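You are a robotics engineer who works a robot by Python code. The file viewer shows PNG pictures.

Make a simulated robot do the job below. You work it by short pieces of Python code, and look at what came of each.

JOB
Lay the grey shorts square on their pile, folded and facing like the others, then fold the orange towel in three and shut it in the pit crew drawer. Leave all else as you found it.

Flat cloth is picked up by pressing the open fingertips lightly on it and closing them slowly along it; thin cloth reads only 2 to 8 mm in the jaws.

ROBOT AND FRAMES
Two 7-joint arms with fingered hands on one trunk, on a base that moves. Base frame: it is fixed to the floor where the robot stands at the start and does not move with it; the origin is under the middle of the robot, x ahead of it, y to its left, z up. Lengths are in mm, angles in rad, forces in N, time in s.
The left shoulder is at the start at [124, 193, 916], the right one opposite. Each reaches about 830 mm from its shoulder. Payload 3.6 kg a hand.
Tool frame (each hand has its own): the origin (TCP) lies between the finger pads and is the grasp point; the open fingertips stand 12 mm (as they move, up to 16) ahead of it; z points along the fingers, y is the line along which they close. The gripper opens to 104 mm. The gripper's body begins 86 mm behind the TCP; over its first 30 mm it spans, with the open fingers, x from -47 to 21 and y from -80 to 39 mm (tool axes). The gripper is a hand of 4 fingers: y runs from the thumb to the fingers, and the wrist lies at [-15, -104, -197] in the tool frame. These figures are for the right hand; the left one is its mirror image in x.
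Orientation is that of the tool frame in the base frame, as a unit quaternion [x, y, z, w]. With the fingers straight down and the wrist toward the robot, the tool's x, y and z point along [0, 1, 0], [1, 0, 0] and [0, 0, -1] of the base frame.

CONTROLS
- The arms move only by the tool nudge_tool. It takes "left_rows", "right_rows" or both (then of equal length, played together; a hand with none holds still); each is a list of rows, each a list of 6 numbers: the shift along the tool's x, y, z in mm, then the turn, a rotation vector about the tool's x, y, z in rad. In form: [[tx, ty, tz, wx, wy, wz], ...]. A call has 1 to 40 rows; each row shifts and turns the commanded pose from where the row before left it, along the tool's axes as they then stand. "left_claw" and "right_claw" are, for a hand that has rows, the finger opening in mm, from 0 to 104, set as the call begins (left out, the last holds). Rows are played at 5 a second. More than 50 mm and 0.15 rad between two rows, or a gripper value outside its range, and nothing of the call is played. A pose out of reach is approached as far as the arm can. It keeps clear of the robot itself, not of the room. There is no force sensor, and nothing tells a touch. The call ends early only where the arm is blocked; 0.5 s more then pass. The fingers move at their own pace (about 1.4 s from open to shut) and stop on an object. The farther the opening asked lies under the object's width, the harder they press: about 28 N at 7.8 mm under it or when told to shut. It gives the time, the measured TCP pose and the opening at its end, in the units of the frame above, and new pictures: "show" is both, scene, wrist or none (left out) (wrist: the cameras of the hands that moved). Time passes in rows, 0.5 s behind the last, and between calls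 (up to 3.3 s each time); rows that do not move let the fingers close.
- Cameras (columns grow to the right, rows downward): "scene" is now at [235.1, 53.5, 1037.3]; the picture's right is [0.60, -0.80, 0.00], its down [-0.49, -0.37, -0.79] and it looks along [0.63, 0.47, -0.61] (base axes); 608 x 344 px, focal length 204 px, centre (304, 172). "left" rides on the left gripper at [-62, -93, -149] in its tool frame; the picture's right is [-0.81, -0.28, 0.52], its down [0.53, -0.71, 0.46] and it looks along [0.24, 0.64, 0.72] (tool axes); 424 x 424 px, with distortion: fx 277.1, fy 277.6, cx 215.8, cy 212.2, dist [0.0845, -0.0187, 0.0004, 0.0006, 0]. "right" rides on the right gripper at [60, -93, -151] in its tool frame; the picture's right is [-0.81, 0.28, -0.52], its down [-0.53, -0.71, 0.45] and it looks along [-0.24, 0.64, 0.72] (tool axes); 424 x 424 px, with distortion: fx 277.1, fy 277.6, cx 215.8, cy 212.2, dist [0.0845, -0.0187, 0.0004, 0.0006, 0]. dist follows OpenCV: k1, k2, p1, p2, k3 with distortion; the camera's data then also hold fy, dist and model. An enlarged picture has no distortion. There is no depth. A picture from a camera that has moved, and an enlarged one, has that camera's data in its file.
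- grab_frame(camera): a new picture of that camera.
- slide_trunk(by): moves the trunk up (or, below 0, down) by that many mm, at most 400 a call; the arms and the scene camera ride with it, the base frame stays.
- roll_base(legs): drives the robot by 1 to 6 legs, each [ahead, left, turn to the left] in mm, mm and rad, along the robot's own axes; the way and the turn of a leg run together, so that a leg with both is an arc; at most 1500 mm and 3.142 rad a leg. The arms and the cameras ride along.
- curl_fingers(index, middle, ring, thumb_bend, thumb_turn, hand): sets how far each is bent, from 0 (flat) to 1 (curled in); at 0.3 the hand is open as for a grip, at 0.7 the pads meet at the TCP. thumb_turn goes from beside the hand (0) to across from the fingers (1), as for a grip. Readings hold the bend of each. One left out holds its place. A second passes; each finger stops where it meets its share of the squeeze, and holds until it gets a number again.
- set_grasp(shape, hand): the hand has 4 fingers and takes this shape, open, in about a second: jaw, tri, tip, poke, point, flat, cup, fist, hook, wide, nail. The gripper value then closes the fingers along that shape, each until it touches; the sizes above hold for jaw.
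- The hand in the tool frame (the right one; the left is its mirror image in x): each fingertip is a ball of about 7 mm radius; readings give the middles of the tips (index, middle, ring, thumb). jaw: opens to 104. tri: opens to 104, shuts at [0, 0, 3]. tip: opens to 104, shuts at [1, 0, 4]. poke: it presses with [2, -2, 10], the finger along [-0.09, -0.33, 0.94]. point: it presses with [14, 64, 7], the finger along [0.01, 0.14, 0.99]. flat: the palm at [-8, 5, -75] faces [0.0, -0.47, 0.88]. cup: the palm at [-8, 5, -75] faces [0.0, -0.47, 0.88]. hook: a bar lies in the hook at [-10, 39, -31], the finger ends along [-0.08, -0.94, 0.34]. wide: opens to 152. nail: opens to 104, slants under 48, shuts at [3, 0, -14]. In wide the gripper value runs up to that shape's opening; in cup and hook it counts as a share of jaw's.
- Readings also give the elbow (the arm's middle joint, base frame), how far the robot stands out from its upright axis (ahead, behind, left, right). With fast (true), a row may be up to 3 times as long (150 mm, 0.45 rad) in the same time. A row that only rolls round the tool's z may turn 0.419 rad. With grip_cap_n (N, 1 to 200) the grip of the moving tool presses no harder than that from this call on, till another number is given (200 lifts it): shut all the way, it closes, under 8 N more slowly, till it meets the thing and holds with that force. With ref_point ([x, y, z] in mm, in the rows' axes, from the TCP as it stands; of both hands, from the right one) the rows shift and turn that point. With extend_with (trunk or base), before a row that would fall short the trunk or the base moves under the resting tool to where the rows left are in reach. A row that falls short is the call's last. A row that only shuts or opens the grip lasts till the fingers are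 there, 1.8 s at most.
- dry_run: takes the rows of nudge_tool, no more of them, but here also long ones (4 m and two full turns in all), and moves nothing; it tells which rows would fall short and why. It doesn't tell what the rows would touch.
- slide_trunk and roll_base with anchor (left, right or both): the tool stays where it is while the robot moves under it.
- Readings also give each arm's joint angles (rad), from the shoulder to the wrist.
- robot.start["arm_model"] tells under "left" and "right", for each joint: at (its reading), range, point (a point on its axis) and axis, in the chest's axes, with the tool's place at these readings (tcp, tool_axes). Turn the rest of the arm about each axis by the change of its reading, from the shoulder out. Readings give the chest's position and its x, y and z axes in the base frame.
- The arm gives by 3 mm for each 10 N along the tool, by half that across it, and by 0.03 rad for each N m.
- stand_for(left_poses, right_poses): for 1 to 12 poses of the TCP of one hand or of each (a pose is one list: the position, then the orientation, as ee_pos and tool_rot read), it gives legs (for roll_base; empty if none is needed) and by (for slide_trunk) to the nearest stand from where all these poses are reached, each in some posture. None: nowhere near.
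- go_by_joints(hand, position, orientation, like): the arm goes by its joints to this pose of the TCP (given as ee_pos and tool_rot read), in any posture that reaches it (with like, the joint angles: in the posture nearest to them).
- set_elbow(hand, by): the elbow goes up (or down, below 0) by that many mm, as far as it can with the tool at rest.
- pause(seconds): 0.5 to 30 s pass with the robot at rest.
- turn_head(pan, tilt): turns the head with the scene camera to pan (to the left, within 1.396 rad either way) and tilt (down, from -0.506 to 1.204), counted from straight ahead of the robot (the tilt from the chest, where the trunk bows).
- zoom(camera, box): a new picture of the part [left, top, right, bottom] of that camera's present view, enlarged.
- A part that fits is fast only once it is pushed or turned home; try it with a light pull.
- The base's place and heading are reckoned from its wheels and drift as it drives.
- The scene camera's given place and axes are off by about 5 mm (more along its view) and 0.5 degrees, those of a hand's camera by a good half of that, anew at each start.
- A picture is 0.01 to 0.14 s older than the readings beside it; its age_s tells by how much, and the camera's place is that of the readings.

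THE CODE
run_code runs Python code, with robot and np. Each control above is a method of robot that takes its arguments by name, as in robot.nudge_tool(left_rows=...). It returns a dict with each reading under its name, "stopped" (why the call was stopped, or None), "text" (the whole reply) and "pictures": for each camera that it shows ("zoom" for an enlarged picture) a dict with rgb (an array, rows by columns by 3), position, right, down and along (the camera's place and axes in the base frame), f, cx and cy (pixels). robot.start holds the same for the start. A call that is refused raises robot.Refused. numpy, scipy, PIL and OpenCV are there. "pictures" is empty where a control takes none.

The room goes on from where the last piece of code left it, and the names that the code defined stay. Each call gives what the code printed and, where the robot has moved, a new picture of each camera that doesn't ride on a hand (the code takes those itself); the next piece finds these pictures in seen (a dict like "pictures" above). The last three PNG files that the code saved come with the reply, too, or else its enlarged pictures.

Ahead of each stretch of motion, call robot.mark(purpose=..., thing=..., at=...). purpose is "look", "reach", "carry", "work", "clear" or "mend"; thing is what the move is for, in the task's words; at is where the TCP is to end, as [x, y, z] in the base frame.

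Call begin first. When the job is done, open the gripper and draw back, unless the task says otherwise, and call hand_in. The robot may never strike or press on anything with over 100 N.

Request:
begin()

```text
The code runs in /workdir/runs/start0.
time: 0.0
left_ee_pos: [403.9, 418.9, 936.6]
left_tool_rot: [0.707, 0.707, 0.0, 0.0]
left_opening: 103.6
left_shape: jaw
left_bend: [0.3, 0.3, 0.3, 0.3, 0.97]
left_fingertips: [[-6.1, 57.3, 2.8], [10.8, 58.3, 3.7], [28.5, 60.3, -0.1], [0.1, -58.7, 2.2]]
left_joint angles: [0.646, 1.459, 1.031, 2.019, 1.621, -1.868, 0.367]
left_elbow: [138.0, 505.0, 905.0]
right_ee_pos: [480.1, 67.3, 904.0]
right_tool_rot: [0.708, 0.706, 0.0, 0.0]
right_opening: 103.6
right_shape: jaw
right_bend: [0.3, 0.3, 0.3, 0.3, 0.97]
right_fingertips: [[6.0, 57.4, 3.2], [-11.1, 59.7, 4.2], [-27.2, 58.3, 0.7], [0.1, -59.3, 1.9]]
right_joint angles: [2.538, 0.152, -1.162, 1.897, -1.887, 2.005, -1.55]
right_elbow: [425.0, -213.0, 998.0]
trunk travel left (down, up): [-150.0, 386.0]
robot x, y, heading: [2.1, -1.7, -0.002]
stands out: [560.0, 300.0, 570.0, 280.0]
chest position: [108.8, 0.0, 929.6]
chest axes: [[0.7391, 0.0, -0.6736], [0.0, 1.0, 0.0], [0.6736, 0.0, 0.7391]]
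head pan, tilt: [0.642, 0.66]
at 0 s; pictures: scene
```

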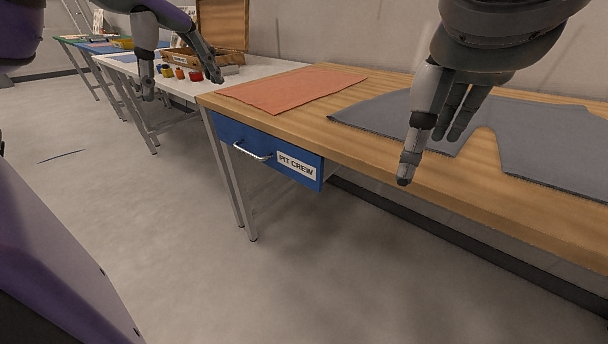

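```python
import pprint
s=robot.start
for k,v in s.items():
    if k not in('pictures','text'): print(k, v)
for k,p in s['pictures'].items():
    print(k,{a:b for a,b in p.items() if a!='rgb'})
from PIL import Image
def save(p,name,scale=1):
    im=Image.fromarray(np.asarray(p['rgb']).astype(np.uint8))
    if scale!=1: im=im.resize((int(im.width*scale),int(im.height*scale)),Image.LANCZOS)
    im.save(name)
save(s['pictures']['scene'],'s0.png',2)
r=robot.grab_frame(camera='left'); save(r['pictures']['left'],'l0.png',2)
r=robot.grab_frame(camera='right'); save(r['pictures']['right'],'r0.png',2)
print({a:b for a,b in r['pictures']['right'].items() if a!='rgb'})
```

```text
stopped None
time 0.0
left_ee_pos [403.9, 418.9, 936.6]
left_tool_rot [0.707, 0.707, 0.0, 0.0]
left_opening 103.6
left_shape jaw
left_bend [0.3, 0.3, 0.3, 0.3, 0.97]
left_fingertips [[-6.1, 57.3, 2.8], [10.8, 58.3, 3.7], [28.5, 60.3, -0.1], [0.1, -58.7, 2.2]]
left_joint angles [0.646, 1.459, 1.031, 2.019, 1.621, -1.868, 0.367]
left_elbow [138.0, 505.0, 905.0]
right_ee_pos [480.1, 67.3, 904.0]
right_tool_rot [0.708, 0.706, 0.0, 0.0]
right_opening 103.6
right_shape jaw
right_bend [0.3, 0.3, 0.3, 0.3, 0.97]
right_fingertips [[6.0, 57.4, 3.2], [-11.1, 59.7, 4.2], [-27.2, 58.3, 0.7], [0.1, -59.3, 1.9]]
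right_joint angles [2.538, 0.152, -1.162, 1.897, -1.887, 2.005, -1.55]
right_elbow [425.0, -213.0, 998.0]
trunk travel left (down, up) [-150.0, 386.0]
robot x, y, heading [2.1, -1.7, -0.002]
stands out [560.0, 300.0, 570.0, 280.0]
chest position [108.8, 0.0, 929.6]
chest axes [[0.7391, 0.0, -0.6736], [0.0, 1.0, 0.0], [0.6736, 0.0, 0.7391]]
head pan, tilt [0.642, 0.66]
arm_model {'left': {'at': [0.64542, 1.45822, 1.03184, 2.01847, 1.62124, -1.8668, 0.36739], 'range': [[-1.15192, 2.96706], [-0.40143, 2.56563], [-2.56563, 2.56563], [0.03491, 2.51327], [-2.86234, 2.86234], [-2.00713, 2.00713], [-3.00197, 3.00197]], 'point': [[20.0, 124.6, 0.0], [20.0, 192.6, 0.0], [26.3, 285.6, -8.4], [38.1, 505.4, 0.9], [27.3, 501.1, 96.8], [3.4, 433.9, 279.2], [57.4, 433.9, 269.1]], 'axis': [[0.0, -1.0, 0.0], [0.7988, 0.0, 0.6016], [-0.0676, -0.9937, 0.0897], [0.9924, -0.0576, 0.109], [0.1222, 0.3433, -0.9313], [-0.0662, -0.9334, -0.3527], [-0.9829, 0.0, 0.1843]], 'slides': [False, False, False, False, False, False, False], 'tcp': [213.5, 418.9, 203.9], 'tool_axes': [[0.0, 1.0, -0.0003], [0.7387, 0.0002, 0.674], [0.674, -0.0002, -0.7387]]}, 'right': {'at': [2.53719, 0.15149, -1.16256, 1.89787, -1.88618, 2.00451, -1.55003], 'range': [[-1.15192, 2.96706], [-0.40143, 2.56563], [-2.56563, 2.56563], [0.03491, 2.51327], [-2.86234, 2.86234], [-2.00713, 2.00713], [-3.00197, 3.00197]], 'point': [[20.0, -124.6, 0.0], [20.0, -192.6, 0.0], [72.6, -206.7, 76.1], [188.0, -213.2, 263.7], [163.0, -125.2, 294.9], [81.6, 52.5, 306.7], [135.7, 52.5, 296.5]], 'axis': [[0.0, -1.0, 0.0], [0.8228, 0.0, -0.5683], [0.5618, -0.1509, 0.8134], [-0.7892, -0.3925, 0.4723], [-0.4154, 0.9077, 0.0602], [-0.1852, -0.0196, -0.9825], [0.9827, -0.001, -0.1852]], 'slides': [False, False, False, False, False, False, False], 'tcp':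 [291.7, 67.3, 231.2], 'tool_axes': [[0.0012, 1.0, 0.001], [0.7393, -0.0016, 0.6733], [0.6734, -0.0001, -0.7393]]}}
scene {'position': array([ 235.1,   53.5, 1037.3]), 'right': array([ 0.5995, -0.8003,  0.    ]), 'down': array([-0.4907, -0.3676, -0.79  ]), 'along': array([ 0.6323,  0.4737, -0.6131]), 'f': 203.7, 'cx': 304.0, 'cy': 172.0, 'age_s': 0.038}
right {'position': array([ 388.1,  127.2, 1054.6]), 'right': array([ 0.2743, -0.8114,  0.5162]), 'down': array([-0.715 , -0.531 , -0.4548]), 'along': array([ 0.643 , -0.2443, -0.7258]), 'f': 277.1, 'cx': 215.8, 'cy': 212.2, 'fy': 277.6, 'dist': array([ 0.0845, -0.0187,  0.0004,  0.0006,  0.    ]), 'model': 'radial', 'age_s': 0.019}
left {'position': array([ 311.1,  356.9, 1084.8]), 'right': array([-0.2761, -0.8096, -0.518 ]), 'down': array([-0.713 ,  0.5339, -0.4545]), 'along': array([ 0.6445,  0.2438, -0.7247]), 'f': 277.1, 'cx': 215.8, 'cy': 212.2, 'fy': 277.6, 'dist': array([ 0.0845, -0.0187,  0.0004,  0.0006,  0.    ]), 'model': 'radial', 'age_s': 0.031}
{'position': array([ 388.1,  127.2, 1054.6]), 'right': array([ 0.2743, -0.8114,  0.5162]), 'down': array([-0.715 , -0.531 , -0.4548]), 'along': array([ 0.643 , -0.2443, -0.7258]), 'f': 277.1, 'cx': 215.8, 'cy': 212.2, 'fy': 277.6, 'dist': array([ 0.0845, -0.0187,  0.0004,  0.0006,  0.    ]), 'model': 'radial', 'age_s': 0.019}
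at 0 s; pictures: s0.png, l0.png, r0.png
```

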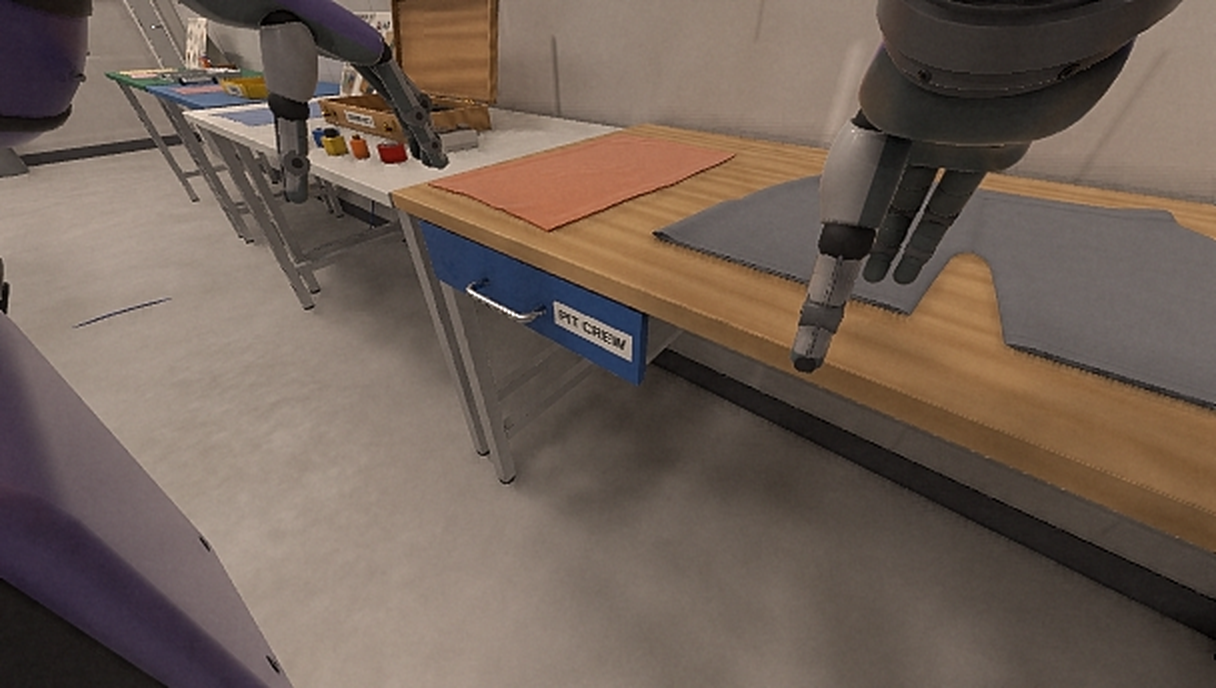

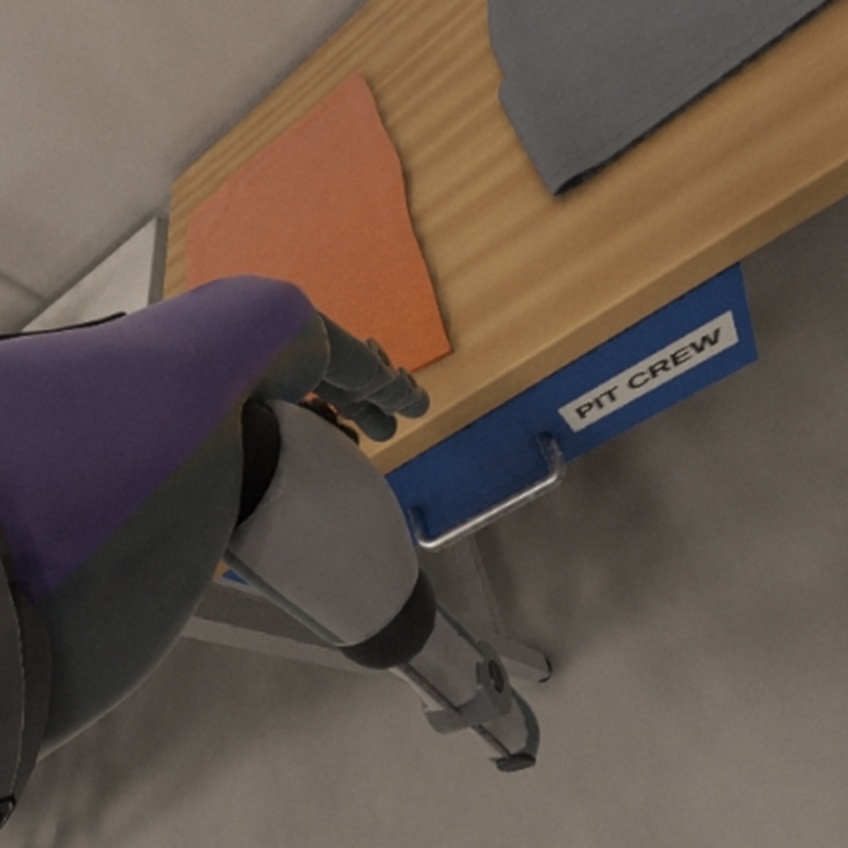

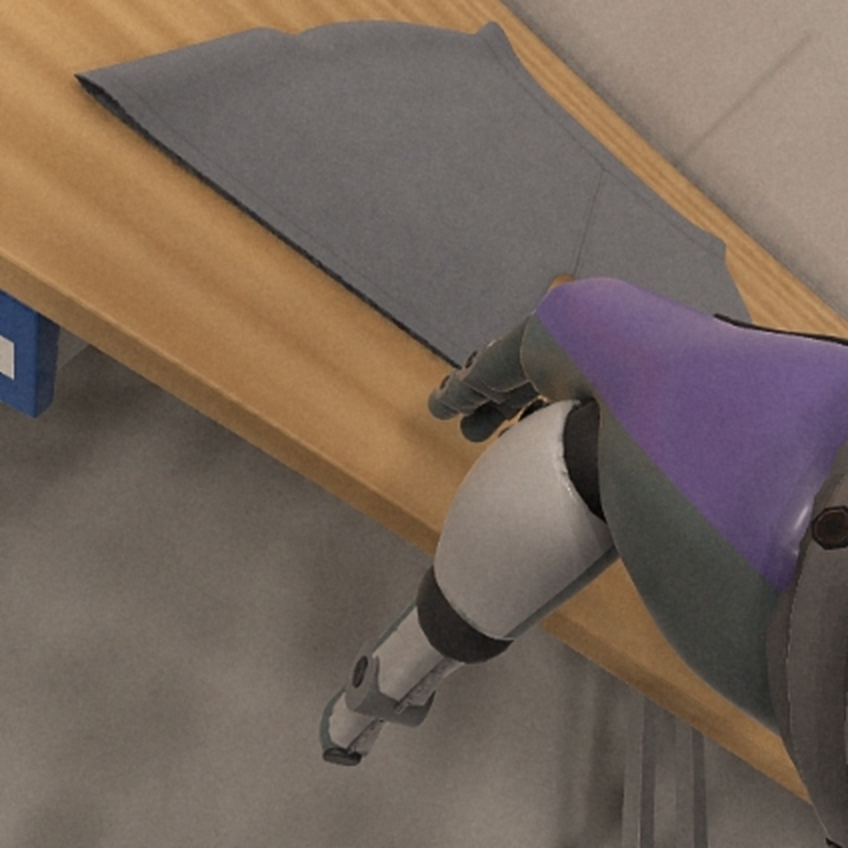

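```python
P0={'scene':s['pictures']['scene']}
P0['left']=robot.grab_frame(camera='left')['pictures']['left']
P0['right']=robot.grab_frame(camera='right')['pictures']['right']
robot.mark(purpose='look',thing='pile of shorts',at=[480,67,904])
r=robot.turn_head(pan=-0.45,tilt=0.45)
P1=r['pictures']['scene']; save(P1,'s1.png',2)
print(r['text'])
print({a:b for a,b in P1.items() if a!='rgb'})
```

```text
time: 1.7
left_ee_pos: [403.9, 418.9, 936.6]
left_tool_rot: [0.707, 0.707, 0.0, 0.0]
left_opening: 103.6
left_shape: jaw
left_bend: [0.3, 0.3, 0.3, 0.3, 0.97]
left_fingertips: [[-6.1, 57.3, 2.8], [10.8, 58.3, 3.7], [28.5, 60.3, -0.1], [0.1, -58.7, 2.2]]
left_joint angles: [0.646, 1.459, 1.031, 2.018, 1.621, -1.868, 0.367]
left_elbow: [138.0, 505.0, 905.0]
right_ee_pos: [480.1, 67.3, 904.0]
right_tool_rot: [0.708, 0.706, 0.0, 0.0]
right_opening: 103.6
right_shape: jaw
right_bend: [0.3, 0.3, 0.3, 0.3, 0.97]
right_fingertips: [[6.0, 57.4, 3.2], [-11.1, 59.7, 4.2], [-27.2, 58.3, 0.7], [0.1, -59.3, 1.9]]
right_joint angles: [2.538, 0.152, -1.162, 1.897, -1.887, 2.005, -1.55]
right_elbow: [425.0, -213.0, 998.0]
trunk travel left (down, up): [-150.0, 386.0]
robot x, y, heading: [2.1, -1.7, -0.002]
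stands out: [560.0, 300.0, 570.0, 280.0]
chest position: [108.8, 0.0, 929.6]
chest axes: [[0.7391, 0.0, -0.6736], [0.0, 1.0, 0.0], [0.6736, 0.0, 0.7391]]
head pan, tilt: [-0.449, 0.45]
{'position': array([ 249.3,  -41.3, 1056.6]), 'right': array([-0.4339, -0.9009,  0.    ]), 'down': array([-0.3926,  0.1891, -0.9001]), 'along': array([ 0.8109, -0.3906, -0.4358]), 'f': 203.7, 'cx': 304.0, 'cy': 172.0, 'age_s': 0.036}
at 2 s; pictures: scene, s1.png
```

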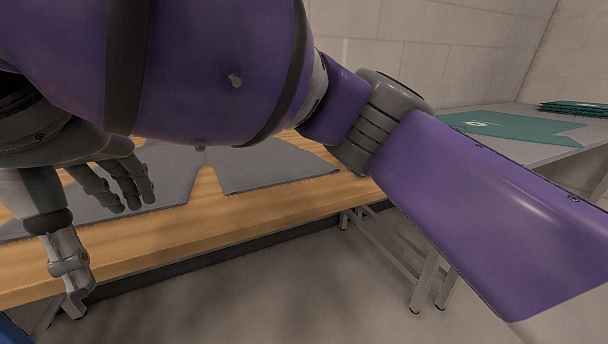

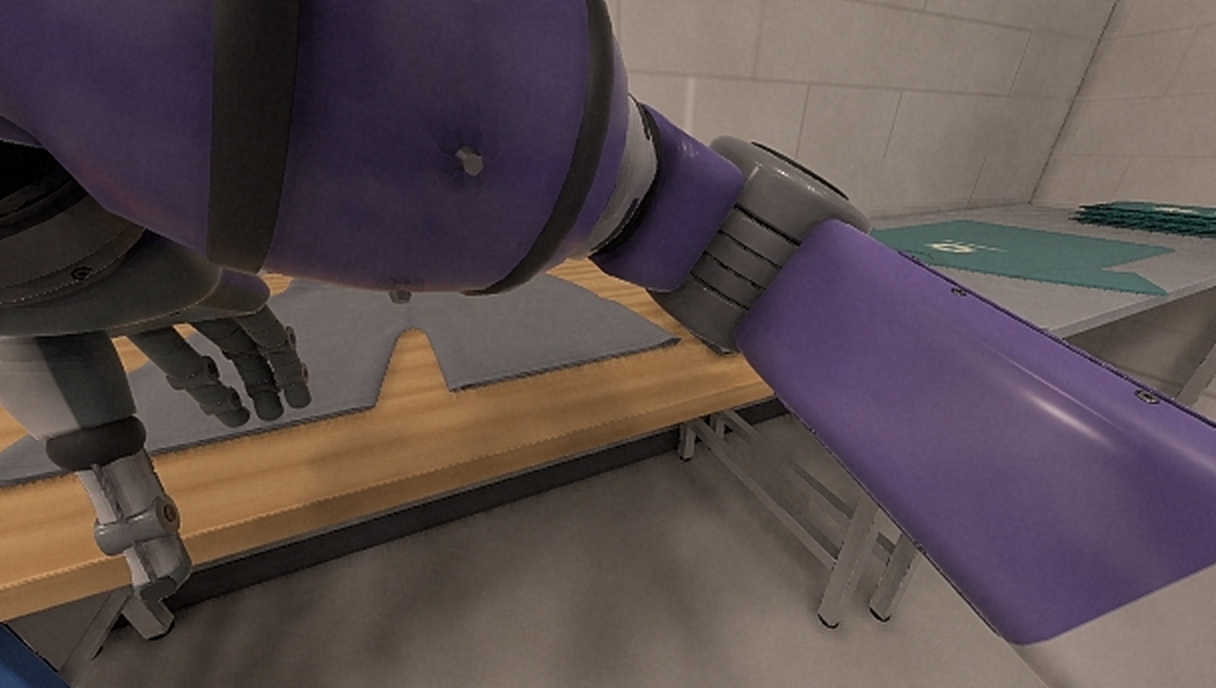

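```python
import cv2
from scipy.spatial.transform import Rotation as Rot
np.set_printoptions(precision=1,suppress=True)
def ray(p,u,v):
    if 'dist' in p and p.get('dist') is not None and np.any(np.asarray(p['dist'])!=0):
        K=np.array([[p['f'],0,p['cx']],[0,p.get('fy',p['f']),p['cy']],[0,0,1]])
        x,y=cv2.undistortPoints(np.array([[[u,v]]],float),K,np.asarray(p['dist'],float))[0,0]
    else:
        x,y=(u-p['cx'])/p['f'],(v-p['cy'])/p['f']
    d=np.asarray(p['along'])+x*np.asarray(p['right'])+y*np.asarray(p['down'])
    return np.asarray(p['position'],float),d/np.linalg.norm(d)
def onz(p,u,v,z):
    o,d=ray(p,u,v); return o+d*(z-o[2])/d[2]
def tri(*obs):
    A=np.zeros((3,3));b=np.zeros(3);R=[]
    for p,u,v in obs:
        o,d=ray(p,u,v);M=np.eye(3)-np.outer(d,d);A+=M;b+=M@o;R.append((o,M))
    x=np.linalg.solve(A,b)
    return x,[round(float(np.linalg.norm(M@(x-o))),1) for o,M in R]
def proj(p,X):
    X=np.atleast_2d(np.asarray(X,float))-np.asarray(p['position'])
    z=X@np.asarray(p['along']);x=X@np.asarray(p['right'])/z;y=X@np.asarray(p['down'])/z
    if 'dist' in p and p.get('dist') is not None:
        k1,k2,p1,p2,k3=p['dist'];r2=x*x+y*y;k=1+k1*r2+k2*r2*r2+k3*r2**3
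        x,y=x*k+2*p1*x*y+p2*(r2+2*x*x),y*k+p1*(r2+2*y*y)+2*p2*x*y
    return np.stack([p['cx']+p['f']*x,p['cy']+p.get('fy',p['f'])*y,z],1)
print('shorts L hem',tri((P0['scene'],654/2,234/2),(P0['left'],556/2,195/2),(P0['right'],77/2,76/2)))
print('towel NR',tri((P0['scene'],550/2,231/2),(P0['left'],452/2,351/2)))
print('towel FR',tri((P0['scene'],735/2,155/2),(P0['left'],360/2,71/2)))
print('drawer BR',tri((P0['scene'],641/2,385/2),(P0['left'],758/2,358/2),(P0['right'],37/2,416/2)))
print('handle R',tri((P0['scene'],527/2,320/2),(P0['left'],558/2,477/2)))
print('handle L',tri((P0['scene'],470/2,290/2),(P0['left'],425/2,545/2)))
```

```text
shorts L hem (array([653.2, 296. , 831.5]), [4.6, 2.9, 3.3])
towel NR (array([584.5, 409.4, 832.4]), [3.2, 3.2])
towel FR (array([1057.7,  365.8,  838. ]), [5.6, 5.6])
drawer BR (array([547.4, 239. , 688.8]), [4.1, 3.5, 2.2])
handle R (array([517.4, 399.3, 737.2]), [3.8, 3.8])
handle L (array([518.4, 510.6, 744.2]), [1.3, 1.3])
at 2 s; pictures: none, as the robot has not moved
```

```python
robot.mark(purpose='look',thing='grey shorts and their pile',at=[480,67,1150])
r=robot.slide_trunk(by=300)
print(r['text'])
```

```text
time: 6.0
left_ee_pos: [404.0, 418.9, 1236.0]
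left_tool_rot: [0.707, 0.707, -0.001, -0.001]
left_opening: 103.6
left_shape: jaw
left_bend: [0.3, 0.3, 0.3, 0.3, 0.97]
left_fingertips: [[-6.1, 57.3, 2.8], [10.8, 58.3, 3.7], [28.5, 60.3, -0.1], [0.1, -58.7, 2.2]]
left_joint angles: [0.634, 1.662, 0.429, 1.873, 1.655, -1.557, 0.339]
left_elbow: [74.0, 502.0, 1266.0]
right_ee_pos: [480.1, 66.9, 1203.2]
right_tool_rot: [0.708, 0.706, -0.001, -0.001]
right_opening: 103.6
right_shape: jaw
right_bend: [0.3, 0.3, 0.3, 0.3, 0.97]
right_fingertips: [[6.0, 57.4, 3.2], [-11.1, 59.7, 4.2], [-27.2, 58.3, 0.7], [0.1, -59.3, 1.9]]
right_joint angles: [2.327, 0.204, -1.382, 1.7, -1.843, 1.73, -1.695]
right_elbow: [348.0, -228.0, 1332.0]
trunk travel left (down, up): [-450.0, 86.0]
robot x, y, heading: [2.1, -1.7, -0.002]
stands out: [560.0, 260.0, 560.0, 280.0]
chest position: [38.8, 0.0, 1228.2]
chest axes: [[0.9189, 0.0, -0.3946], [0.0, 1.0, 0.0], [0.3946, 0.0, 0.9189]]
head pan, tilt: [-0.449, 0.45]
at 6 s; pictures: scene
```

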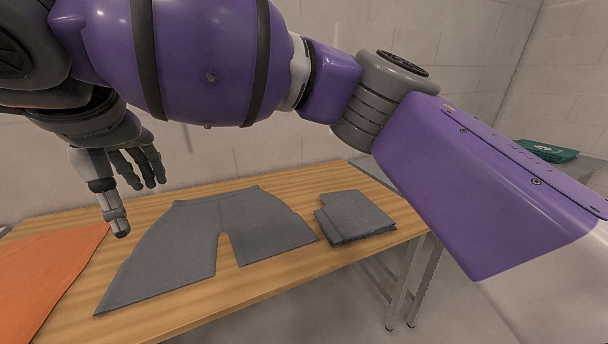

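```python
P2=seen['scene']; print({a:b for a,b in P2.items() if a!='rgb'})
r=robot.zoom(camera='scene',box=[300,175,410,255]); Z1=r['pictures']['zoom']; save(Z1,'z1.png'); print({a:b for a,b in Z1.items() if a!='rgb'},Z1['rgb'].shape)
r=robot.zoom(camera='scene',box=[80,170,330,325]); Z2=r['pictures']['zoom']; save(Z2,'z2.png',2)
r=robot.grab_frame(camera='right'); PR2=r['pictures']['right']; save(PR2,'r.png',2)
PL2=robot.grab_frame(camera='left')['pictures']['left']
```

```text
{'position': array([ 161.5,  -41.3, 1370.7]), 'right': array([-0.4, -0.9,  0. ]), 'down': array([-0.4,  0.2, -0.9]), 'along': array([ 0.8, -0.4, -0.4]), 'f': 203.7, 'cx': 304.0, 'cy': 172.0, 'age_s': 0.047}
{'position': array([ 161.5,  -41.3, 1370.7]), 'right': array([-0.4, -0.9,  0. ]), 'down': array([-0.4,  0.2, -0.9]), 'along': array([ 0.8, -0.4, -0.4]), 'f': 875.9, 'cx': 84.7, 'cy': -12.9, 'age_s': 0.047} (344, 608, 3)
at 6 s; pictures: z1.png, z2.png, r.png
```

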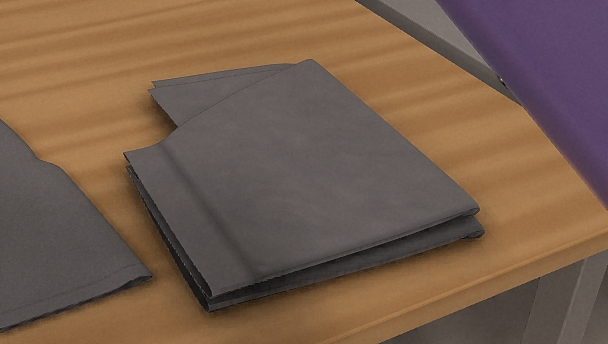

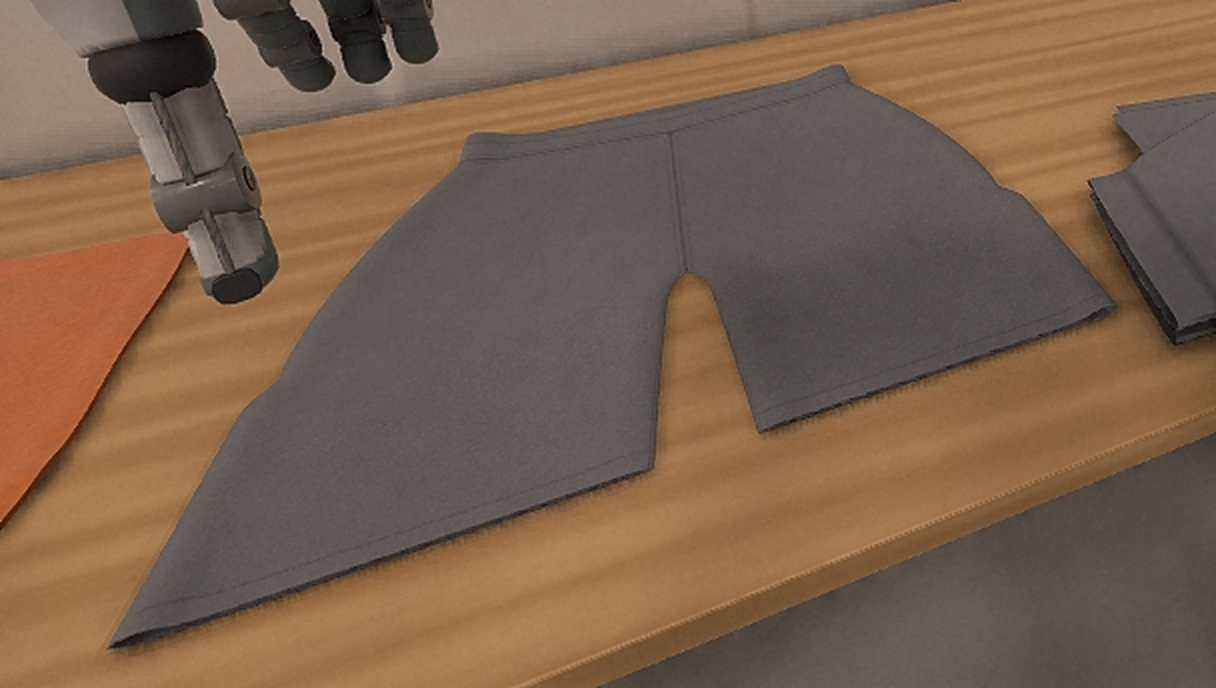

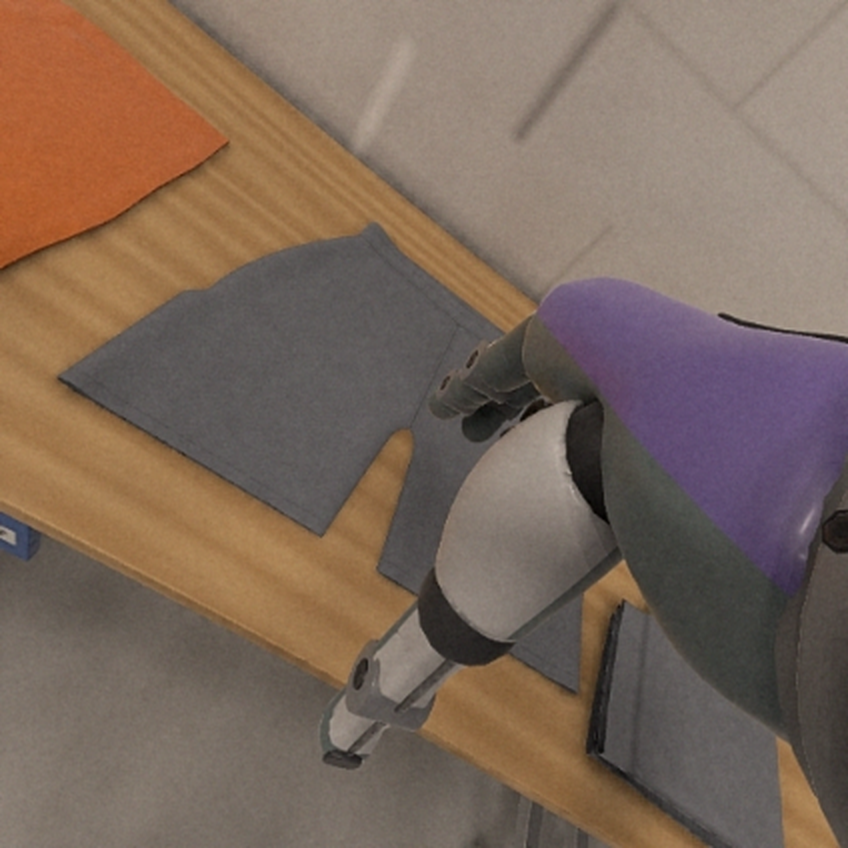

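```python
from PIL import ImageDraw
np.set_printoptions(precision=3,suppress=True)
def ortho(p,z,xr,yr,res=1.0,name=None,grid=50):
    xs=np.arange(xr[1],xr[0],-res);ys=np.arange(yr[1],yr[0],-res)
    X,Y=np.meshgrid(xs,ys,indexing='ij')
    pts=np.stack([X.ravel(),Y.ravel(),np.full(X.size,z)],1)
    uv=proj(p,pts)
    u=uv[:,0].reshape(X.shape).astype(np.float32)-0.5;v=uv[:,1].reshape(X.shape).astype(np.float32)-0.5
    u[uv[:,2].reshape(X.shape)<=0]=-10
    im=cv2.remap(np.asarray(p['rgb']).astype(np.uint8),u,v,cv2.INTER_CUBIC)
    raw=im.copy()
    I=Image.fromarray(im);d=ImageDraw.Draw(I,'RGBA')
    if grid:
        for x in range(int(np.ceil(xr[0]/grid))*grid,int(xr[1])+1,grid):
            d.line([(0,(xr[1]-x)/res),(I.width,(xr[1]-x)/res)],fill=(255,255,255,70 if x%100==0 else 35));d.text((2,(xr[1]-x)/res-10),str(x),fill=(255,255,0,255))
        for y in range(int(np.ceil(yr[0]/grid))*grid,int(yr[1])+1,grid):
            d.line([((yr[1]-y)/res,0),((yr[1]-y)/res,I.height)],fill=(255,255,255,70 if y%100==0 else 35));d.text(((yr[1]-y)/res+2,2),str(y),fill=(255,255,0,255))
    if name:I.save(name)
    return I
print('L hem',tri((P0['scene'],654/2,234/2),(P0['left'],556/2,195/2),(P0['right'],77/2,76/2),(PR2,59/2,377/2),(Z2,108/2,647/2)))
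print('L hem',tri((P0['right'],77/2,76/2),(PR2,59/2,377/2)))
print('L in',tri((PR2,322/2,535/2),(Z2,652/2,468/2),(P1,376/2,406/2),(P0['scene'],908/2,314/2)))
print('R in',tri((PR2,379/2,571/2),(Z2,760/2,431/2),(P1,451/2,391/2),(P0['scene'],1007/2,346/2)))
print('R hem',tri((PR2,578/2,692/2),(Z2,1115/2,308/2),(P1,680/2,340/2)))
print('pile NL top',tri((PR2,601/2,751/2),(Z1,212,296)))
ortho(P2,831,(520,1200),(-750,500),1.0,'o1.png')
ortho(Z1,850,(550,1000),(-720,-300),0.5,'o2.png')
ortho(PL2,831,(500,1200),(-100,800),1.0,'o3.png')
```

```text
L hem (array([654.153, 296.396, 831.803]), [3.9, 3.4, 3.9, 2.0, 3.4])
L hem (array([658.03 , 296.719, 824.926]), [0.1, 0.1])
L in (array([643.882,  19.259, 831.682]), [1.0, 1.3, 1.6, 1.9])
R in (array([640.178, -50.962, 832.012]), [1.5, 2.4, 1.5, 0.6])
R hem (array([ 632.944, -327.954,  834.543]), [2.7, 2.5, 0.2])
pile NL top (array([ 583.993, -356.093,  845.2  ]), [2.7, 2.7])
at 6 s; pictures: o1.png, o2.png, o3.png
```

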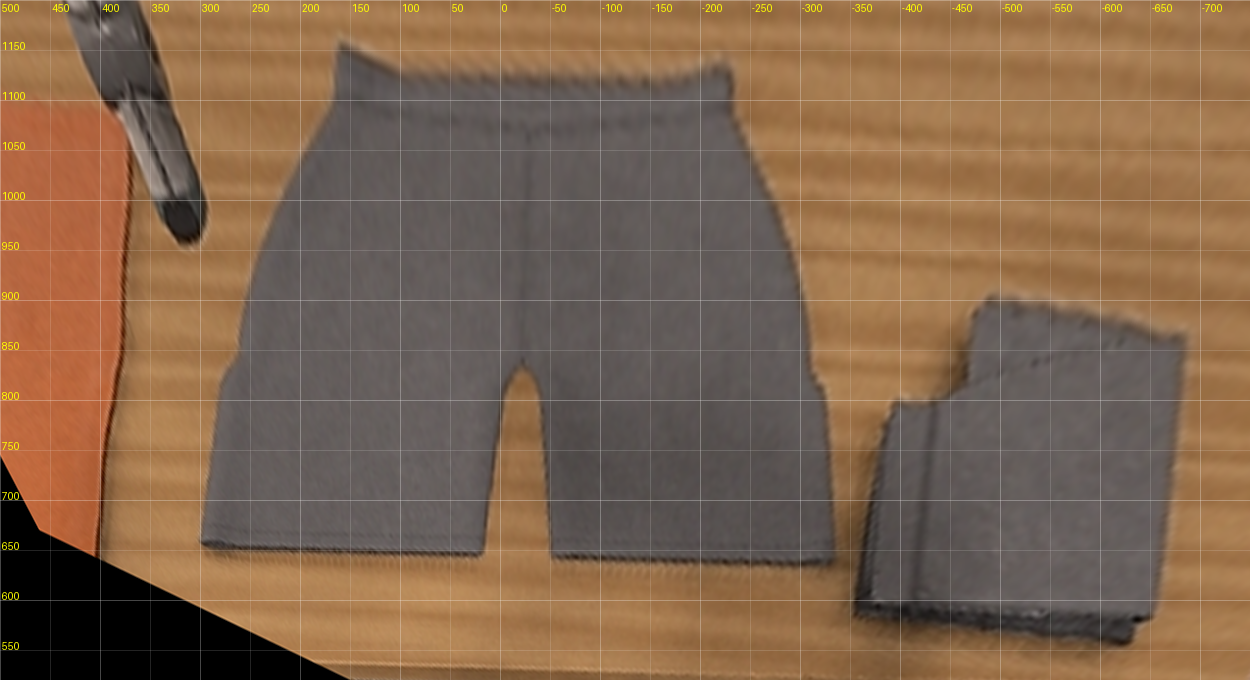

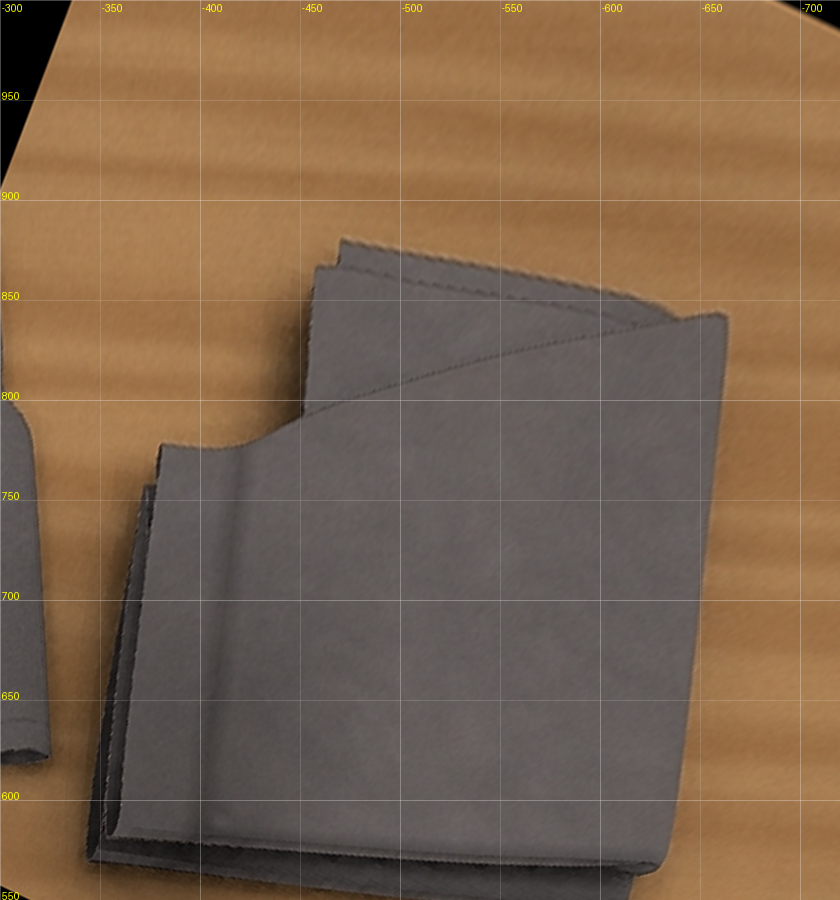

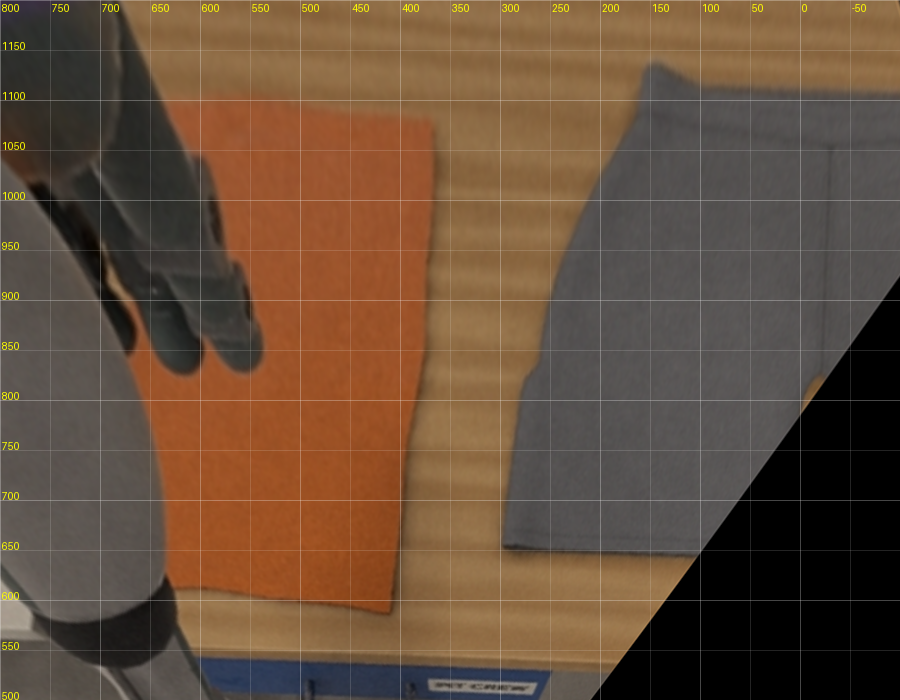

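```python
r=robot.zoom(camera='scene',box=[308,195,368,252]); Za=r['pictures']['zoom']; save(Za,'z1.png',2)
r=robot.zoom(camera='scene',box=[335,210,405,252]); Zb=r['pictures']['zoom']; save(Zb,'z2.png',2)
r=robot.zoom(camera='right',box=[280,290,410,420]); Zc=r['pictures']['zoom']; save(Zc,'z3.png',2)
```

```text
at 6 s; pictures: z1.png, z2.png, z3.png
```

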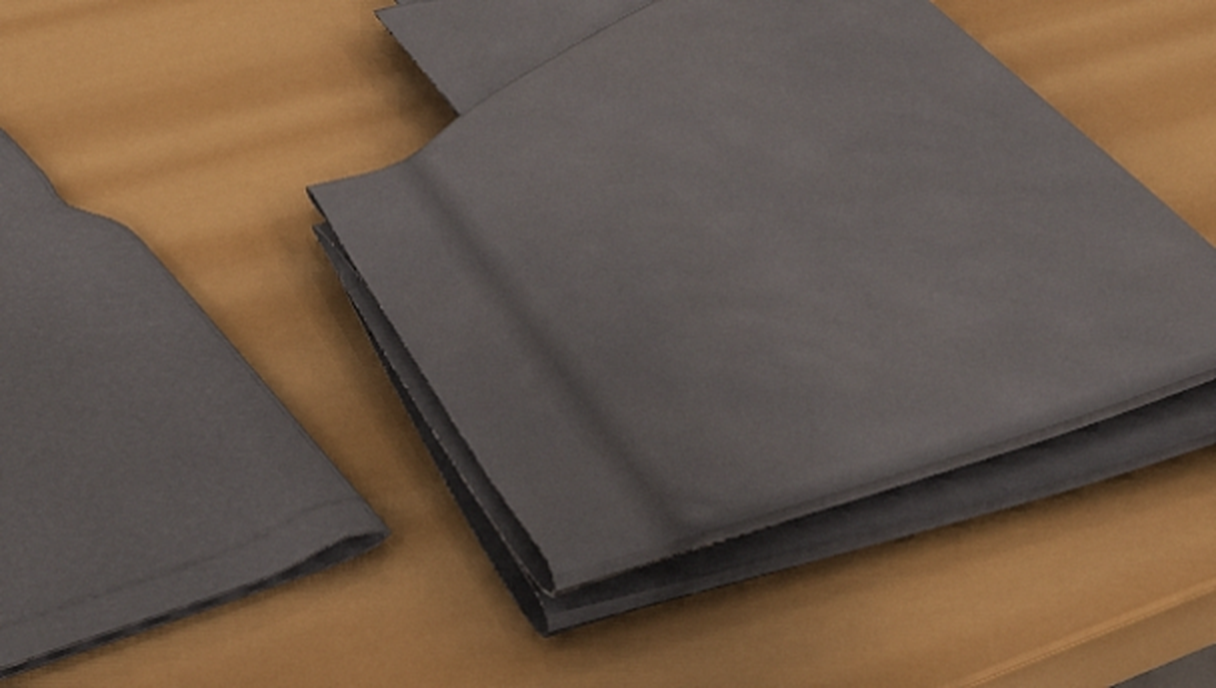

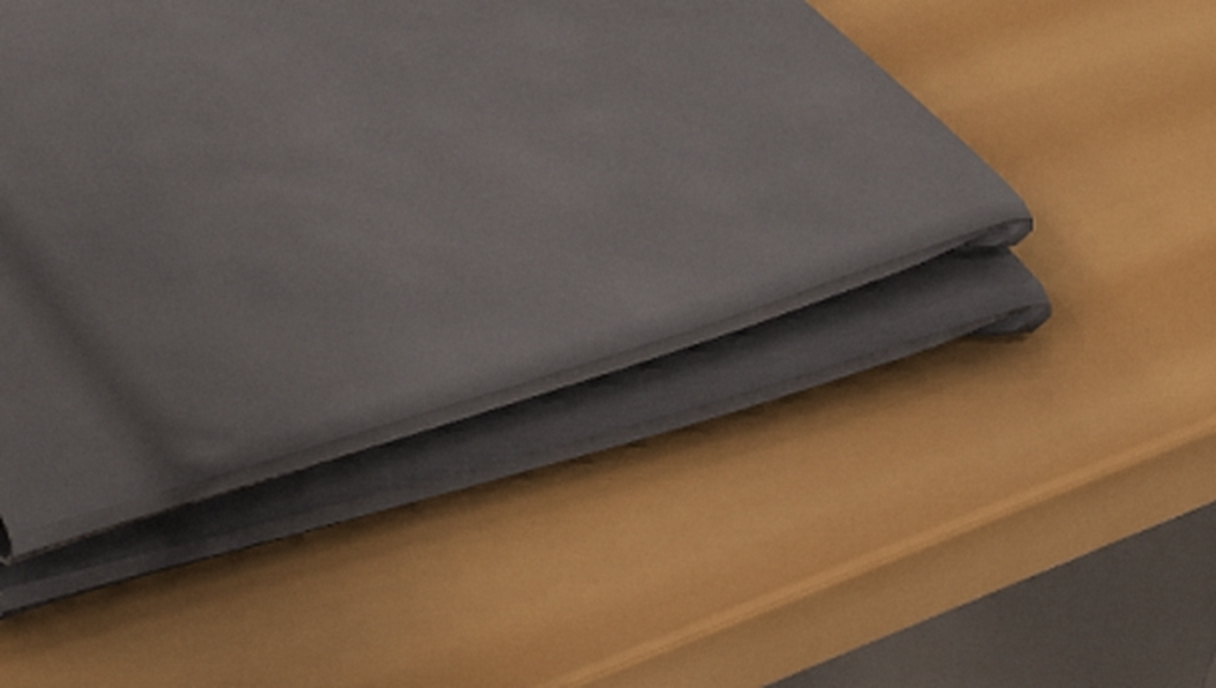

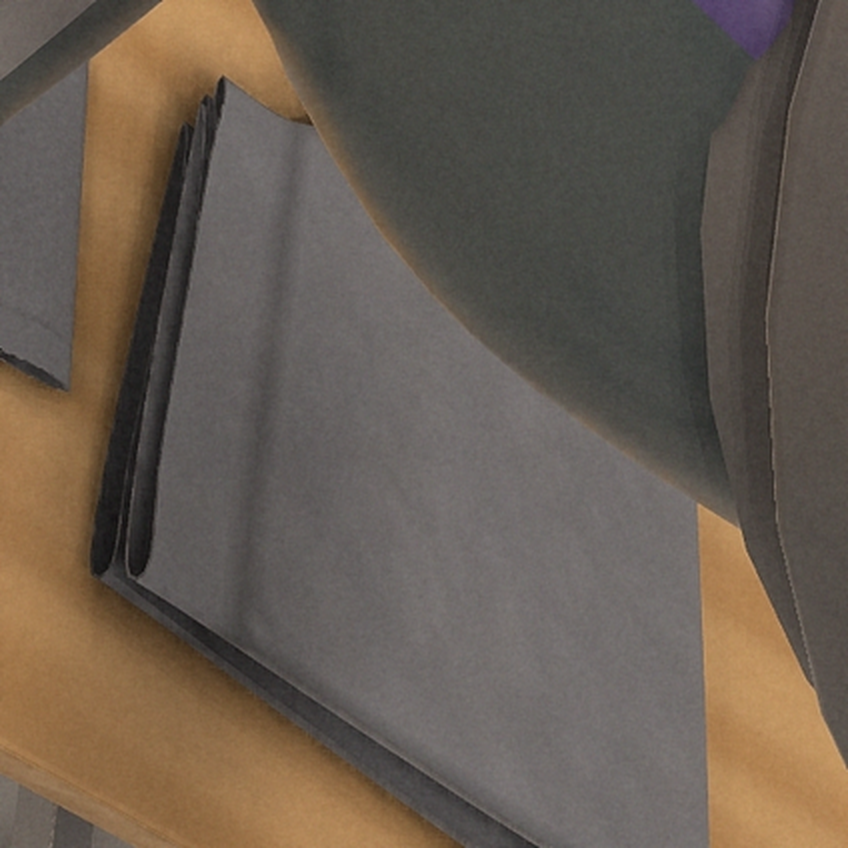

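```python
robot.mark(purpose='look',thing='room between robot and table',at=[480,67,1203])
r=robot.turn_head(pan=0.0,tilt=1.15)
P3=r['pictures']['scene']; save(P3,'s1.png',2)
print({a:b for a,b in P3.items() if a!='rgb'})
ortho(P3,831,(300,1250),(-750,800),1.25,'o1.png')
```

```text
{'position': array([ 136.9,    0. , 1313.8]), 'right': array([ 0.001, -1.   ,  0.   ]), 'down': array([-0.913, -0.001, -0.408]), 'along': array([ 0.408,  0.   , -0.913]), 'f': 203.7, 'cx': 304.0, 'cy': 172.0, 'age_s': 0.018}
at 7 s; pictures: scene, s1.png, o1.png
```

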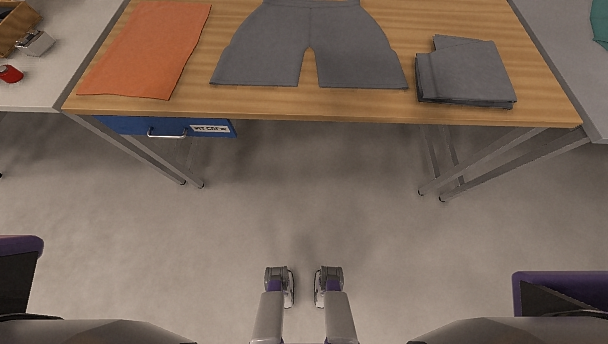

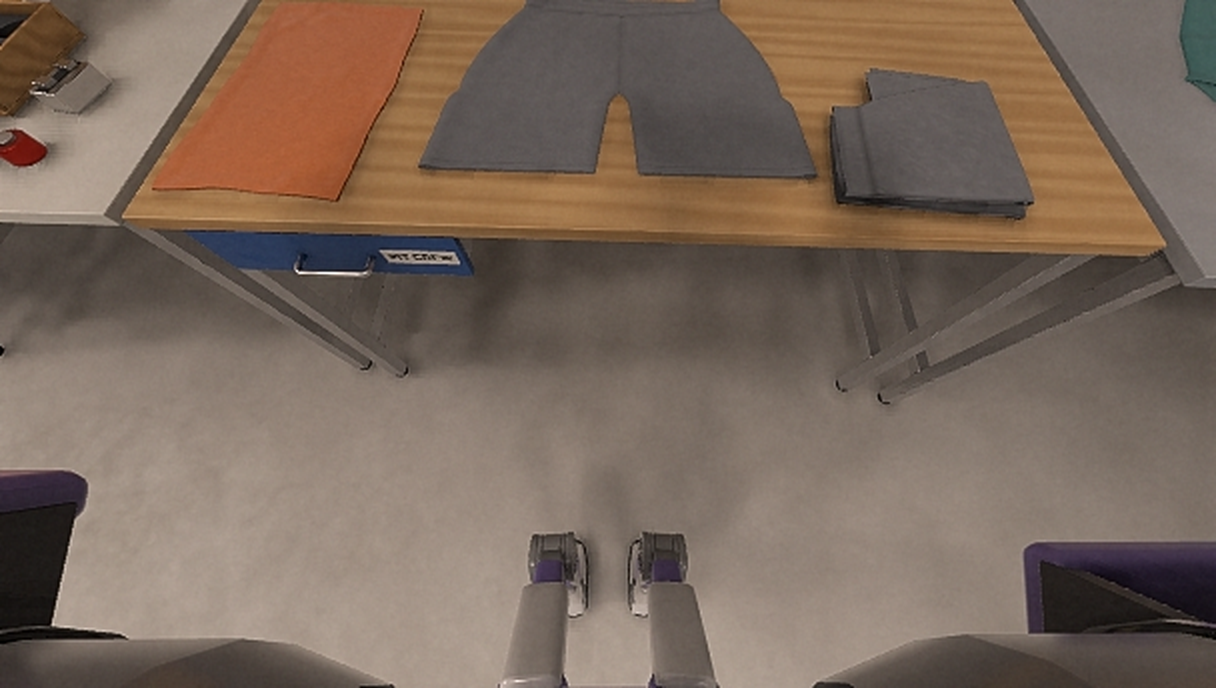

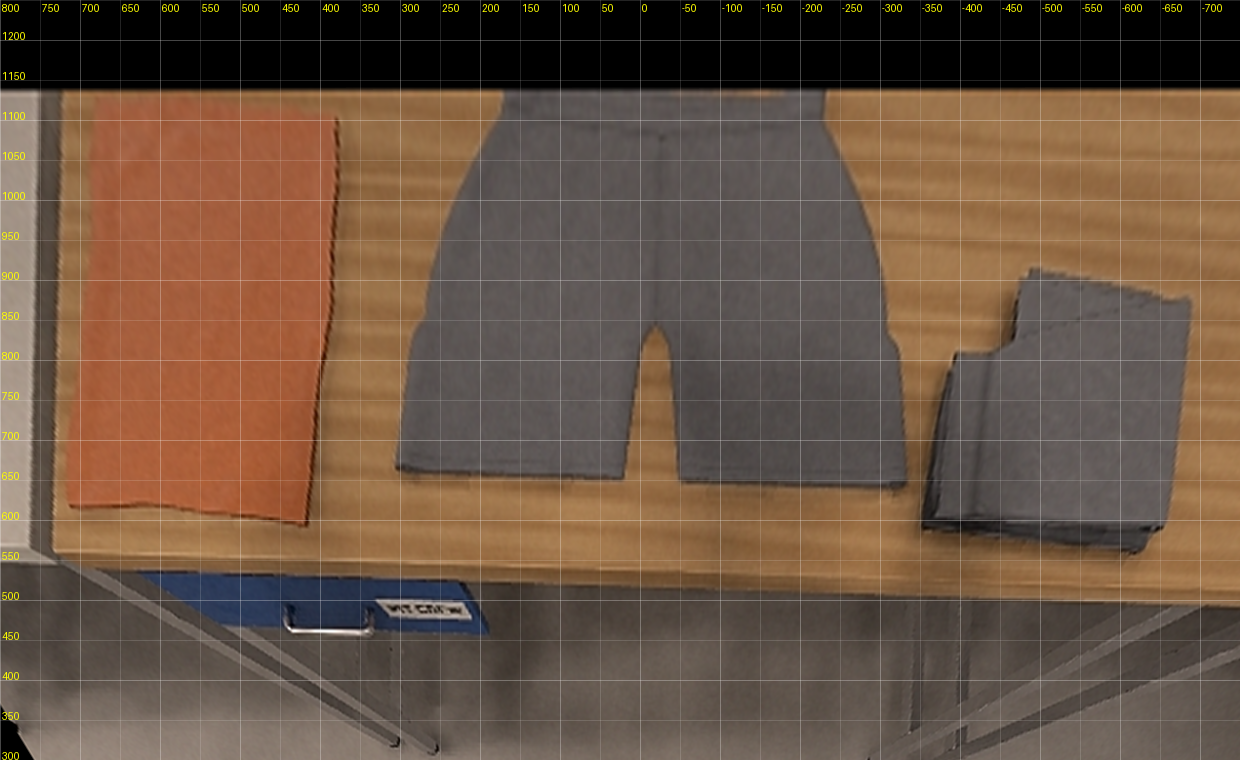

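```python
from scipy.optimize import least_squares
AM=robot.start['arm_model']
def fk(h,q):
    m=AM[h];R=np.eye(3);t=np.zeros(3);pts=[]
    for i in range(7):
        p=np.array(m['point'][i]);a=np.array(m['axis'][i]);a=a/np.linalg.norm(a)
        pts.append(R@p+t)
        Ri=Rot.from_rotvec(a*(q[i]-m['at'][i])).as_matrix()
        t=R@(p-Ri@p)+t;R=R@Ri
    return R@np.array(m['tcp'])+t,R@np.array(m['tool_axes']).T,np.array(pts)
for h,q in (('left',[0.634, 1.662, 0.429, 1.873, 1.655, -1.557, 0.339]),('right',[2.327, 0.204, -1.382, 1.7, -1.843, 1.73, -1.695])):
    C=np.array([[0.9189, 0.0, -0.3946], [0.0, 1.0, 0.0], [0.3946, 0.0, 0.9189]]).T
    p,R,pts=fk(h,q);print(C@p+[38.8,0,1228.2]);print(C@R);print(pts@C.T+[38.8,0,1228.2])
def Rtool(yaw,fwd=0,side=0):
    # yaw: heading of tool y (deg); fwd: fingers lean toward +x base; side: fingers lean toward +y base
    R0=np.array([[0,1,0],[1,0,0],[0,0,-1]],float).T
    return (Rot.from_euler('x',side,degrees=True)*Rot.from_euler('y',-fwd,degrees=True)*Rot.from_euler('z',yaw,degrees=True)).as_matrix()@R0
def pose(p,R): return list(map(float,p))+list(map(float,Rot.from_matrix(R).as_quat()))
for nm,L,Rr in (('start',[pose([680,280,842],Rtool(-90))],[pose([1085,155,842],Rtool(90))]),
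  ('start tilt',[pose([680,280,842],Rtool(-90))],[pose([1085,155,842],Rtool(60))]),
  ('all',[pose([680,280,842],Rtool(-90)),pose([670,-20,1080],Rtool(-90)),pose([660,-320,860],Rtool(-90))],[pose([1085,155,842],Rtool(60)),pose([1085,-25,990],Rtool(60,20)),pose([1080,-215,860],Rtool(70,25))])):
    try:
        r=robot.stand_for(left_poses=L,right_poses=Rr);print(nm,r['text'])
    except Exception as e: print(nm,e)
Zk=robot.zoom(camera='scene',box=[230,250,380,344])['pictures']['zoom'];save(Zk,'z1.png')
Z3a=robot.zoom(camera='scene',box=[195,0,425,110])['pictures']['zoom'];save(Z3a,'z2.png',2)
Z3b=robot.zoom(camera='scene',box=[400,25,540,120])['pictures']['zoom'];save(Z3b,'z3.png',2)
Z3c=robot.zoom(camera='scene',box=[50,0,260,150])['pictures']['zoom']
```

```text
[ 403.737  418.61  1236.014]
[[ 0.001  1.    -0.002]
 [ 1.    -0.001 -0.001]
 [-0.001 -0.002 -1.   ]]
[[  57.178  124.6   1220.308]
 [  57.178  192.6   1220.308]
 [  55.224  285.801 1228.62 ]
 [  73.859  502.163 1265.743]
 [ 150.341  498.898 1324.671]
 [ 299.642  433.788 1433.435]
 [ 332.649  433.741 1389.517]]
[ 479.761   66.977 1202.973]
[[ 0.     1.    -0.001]
 [ 1.    -0.    -0.001]
 [-0.001 -0.002 -1.   ]]
[[  57.178 -124.6   1220.308]
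 [  57.178 -192.6   1220.308]
 [ 143.261 -211.536 1251.75 ]
 [ 347.685 -227.714 1332.413]
 [ 375.076 -139.657 1361.368]
 [ 375.58    52.217 1400.44 ]
 [ 408.649   52.221 1356.423]]
start legs: [[450.0, 225.0, 0.0], [0.0, 0.0, 0.524]]
by: -200.0
start tilt legs: [[525.0, 75.0, 0.0], [0.0, 0.0, 0.262]]
by: 0.0
all legs: None
by: None
at 7 s; pictures: scene, z1.png, z2.png, z3.png
```

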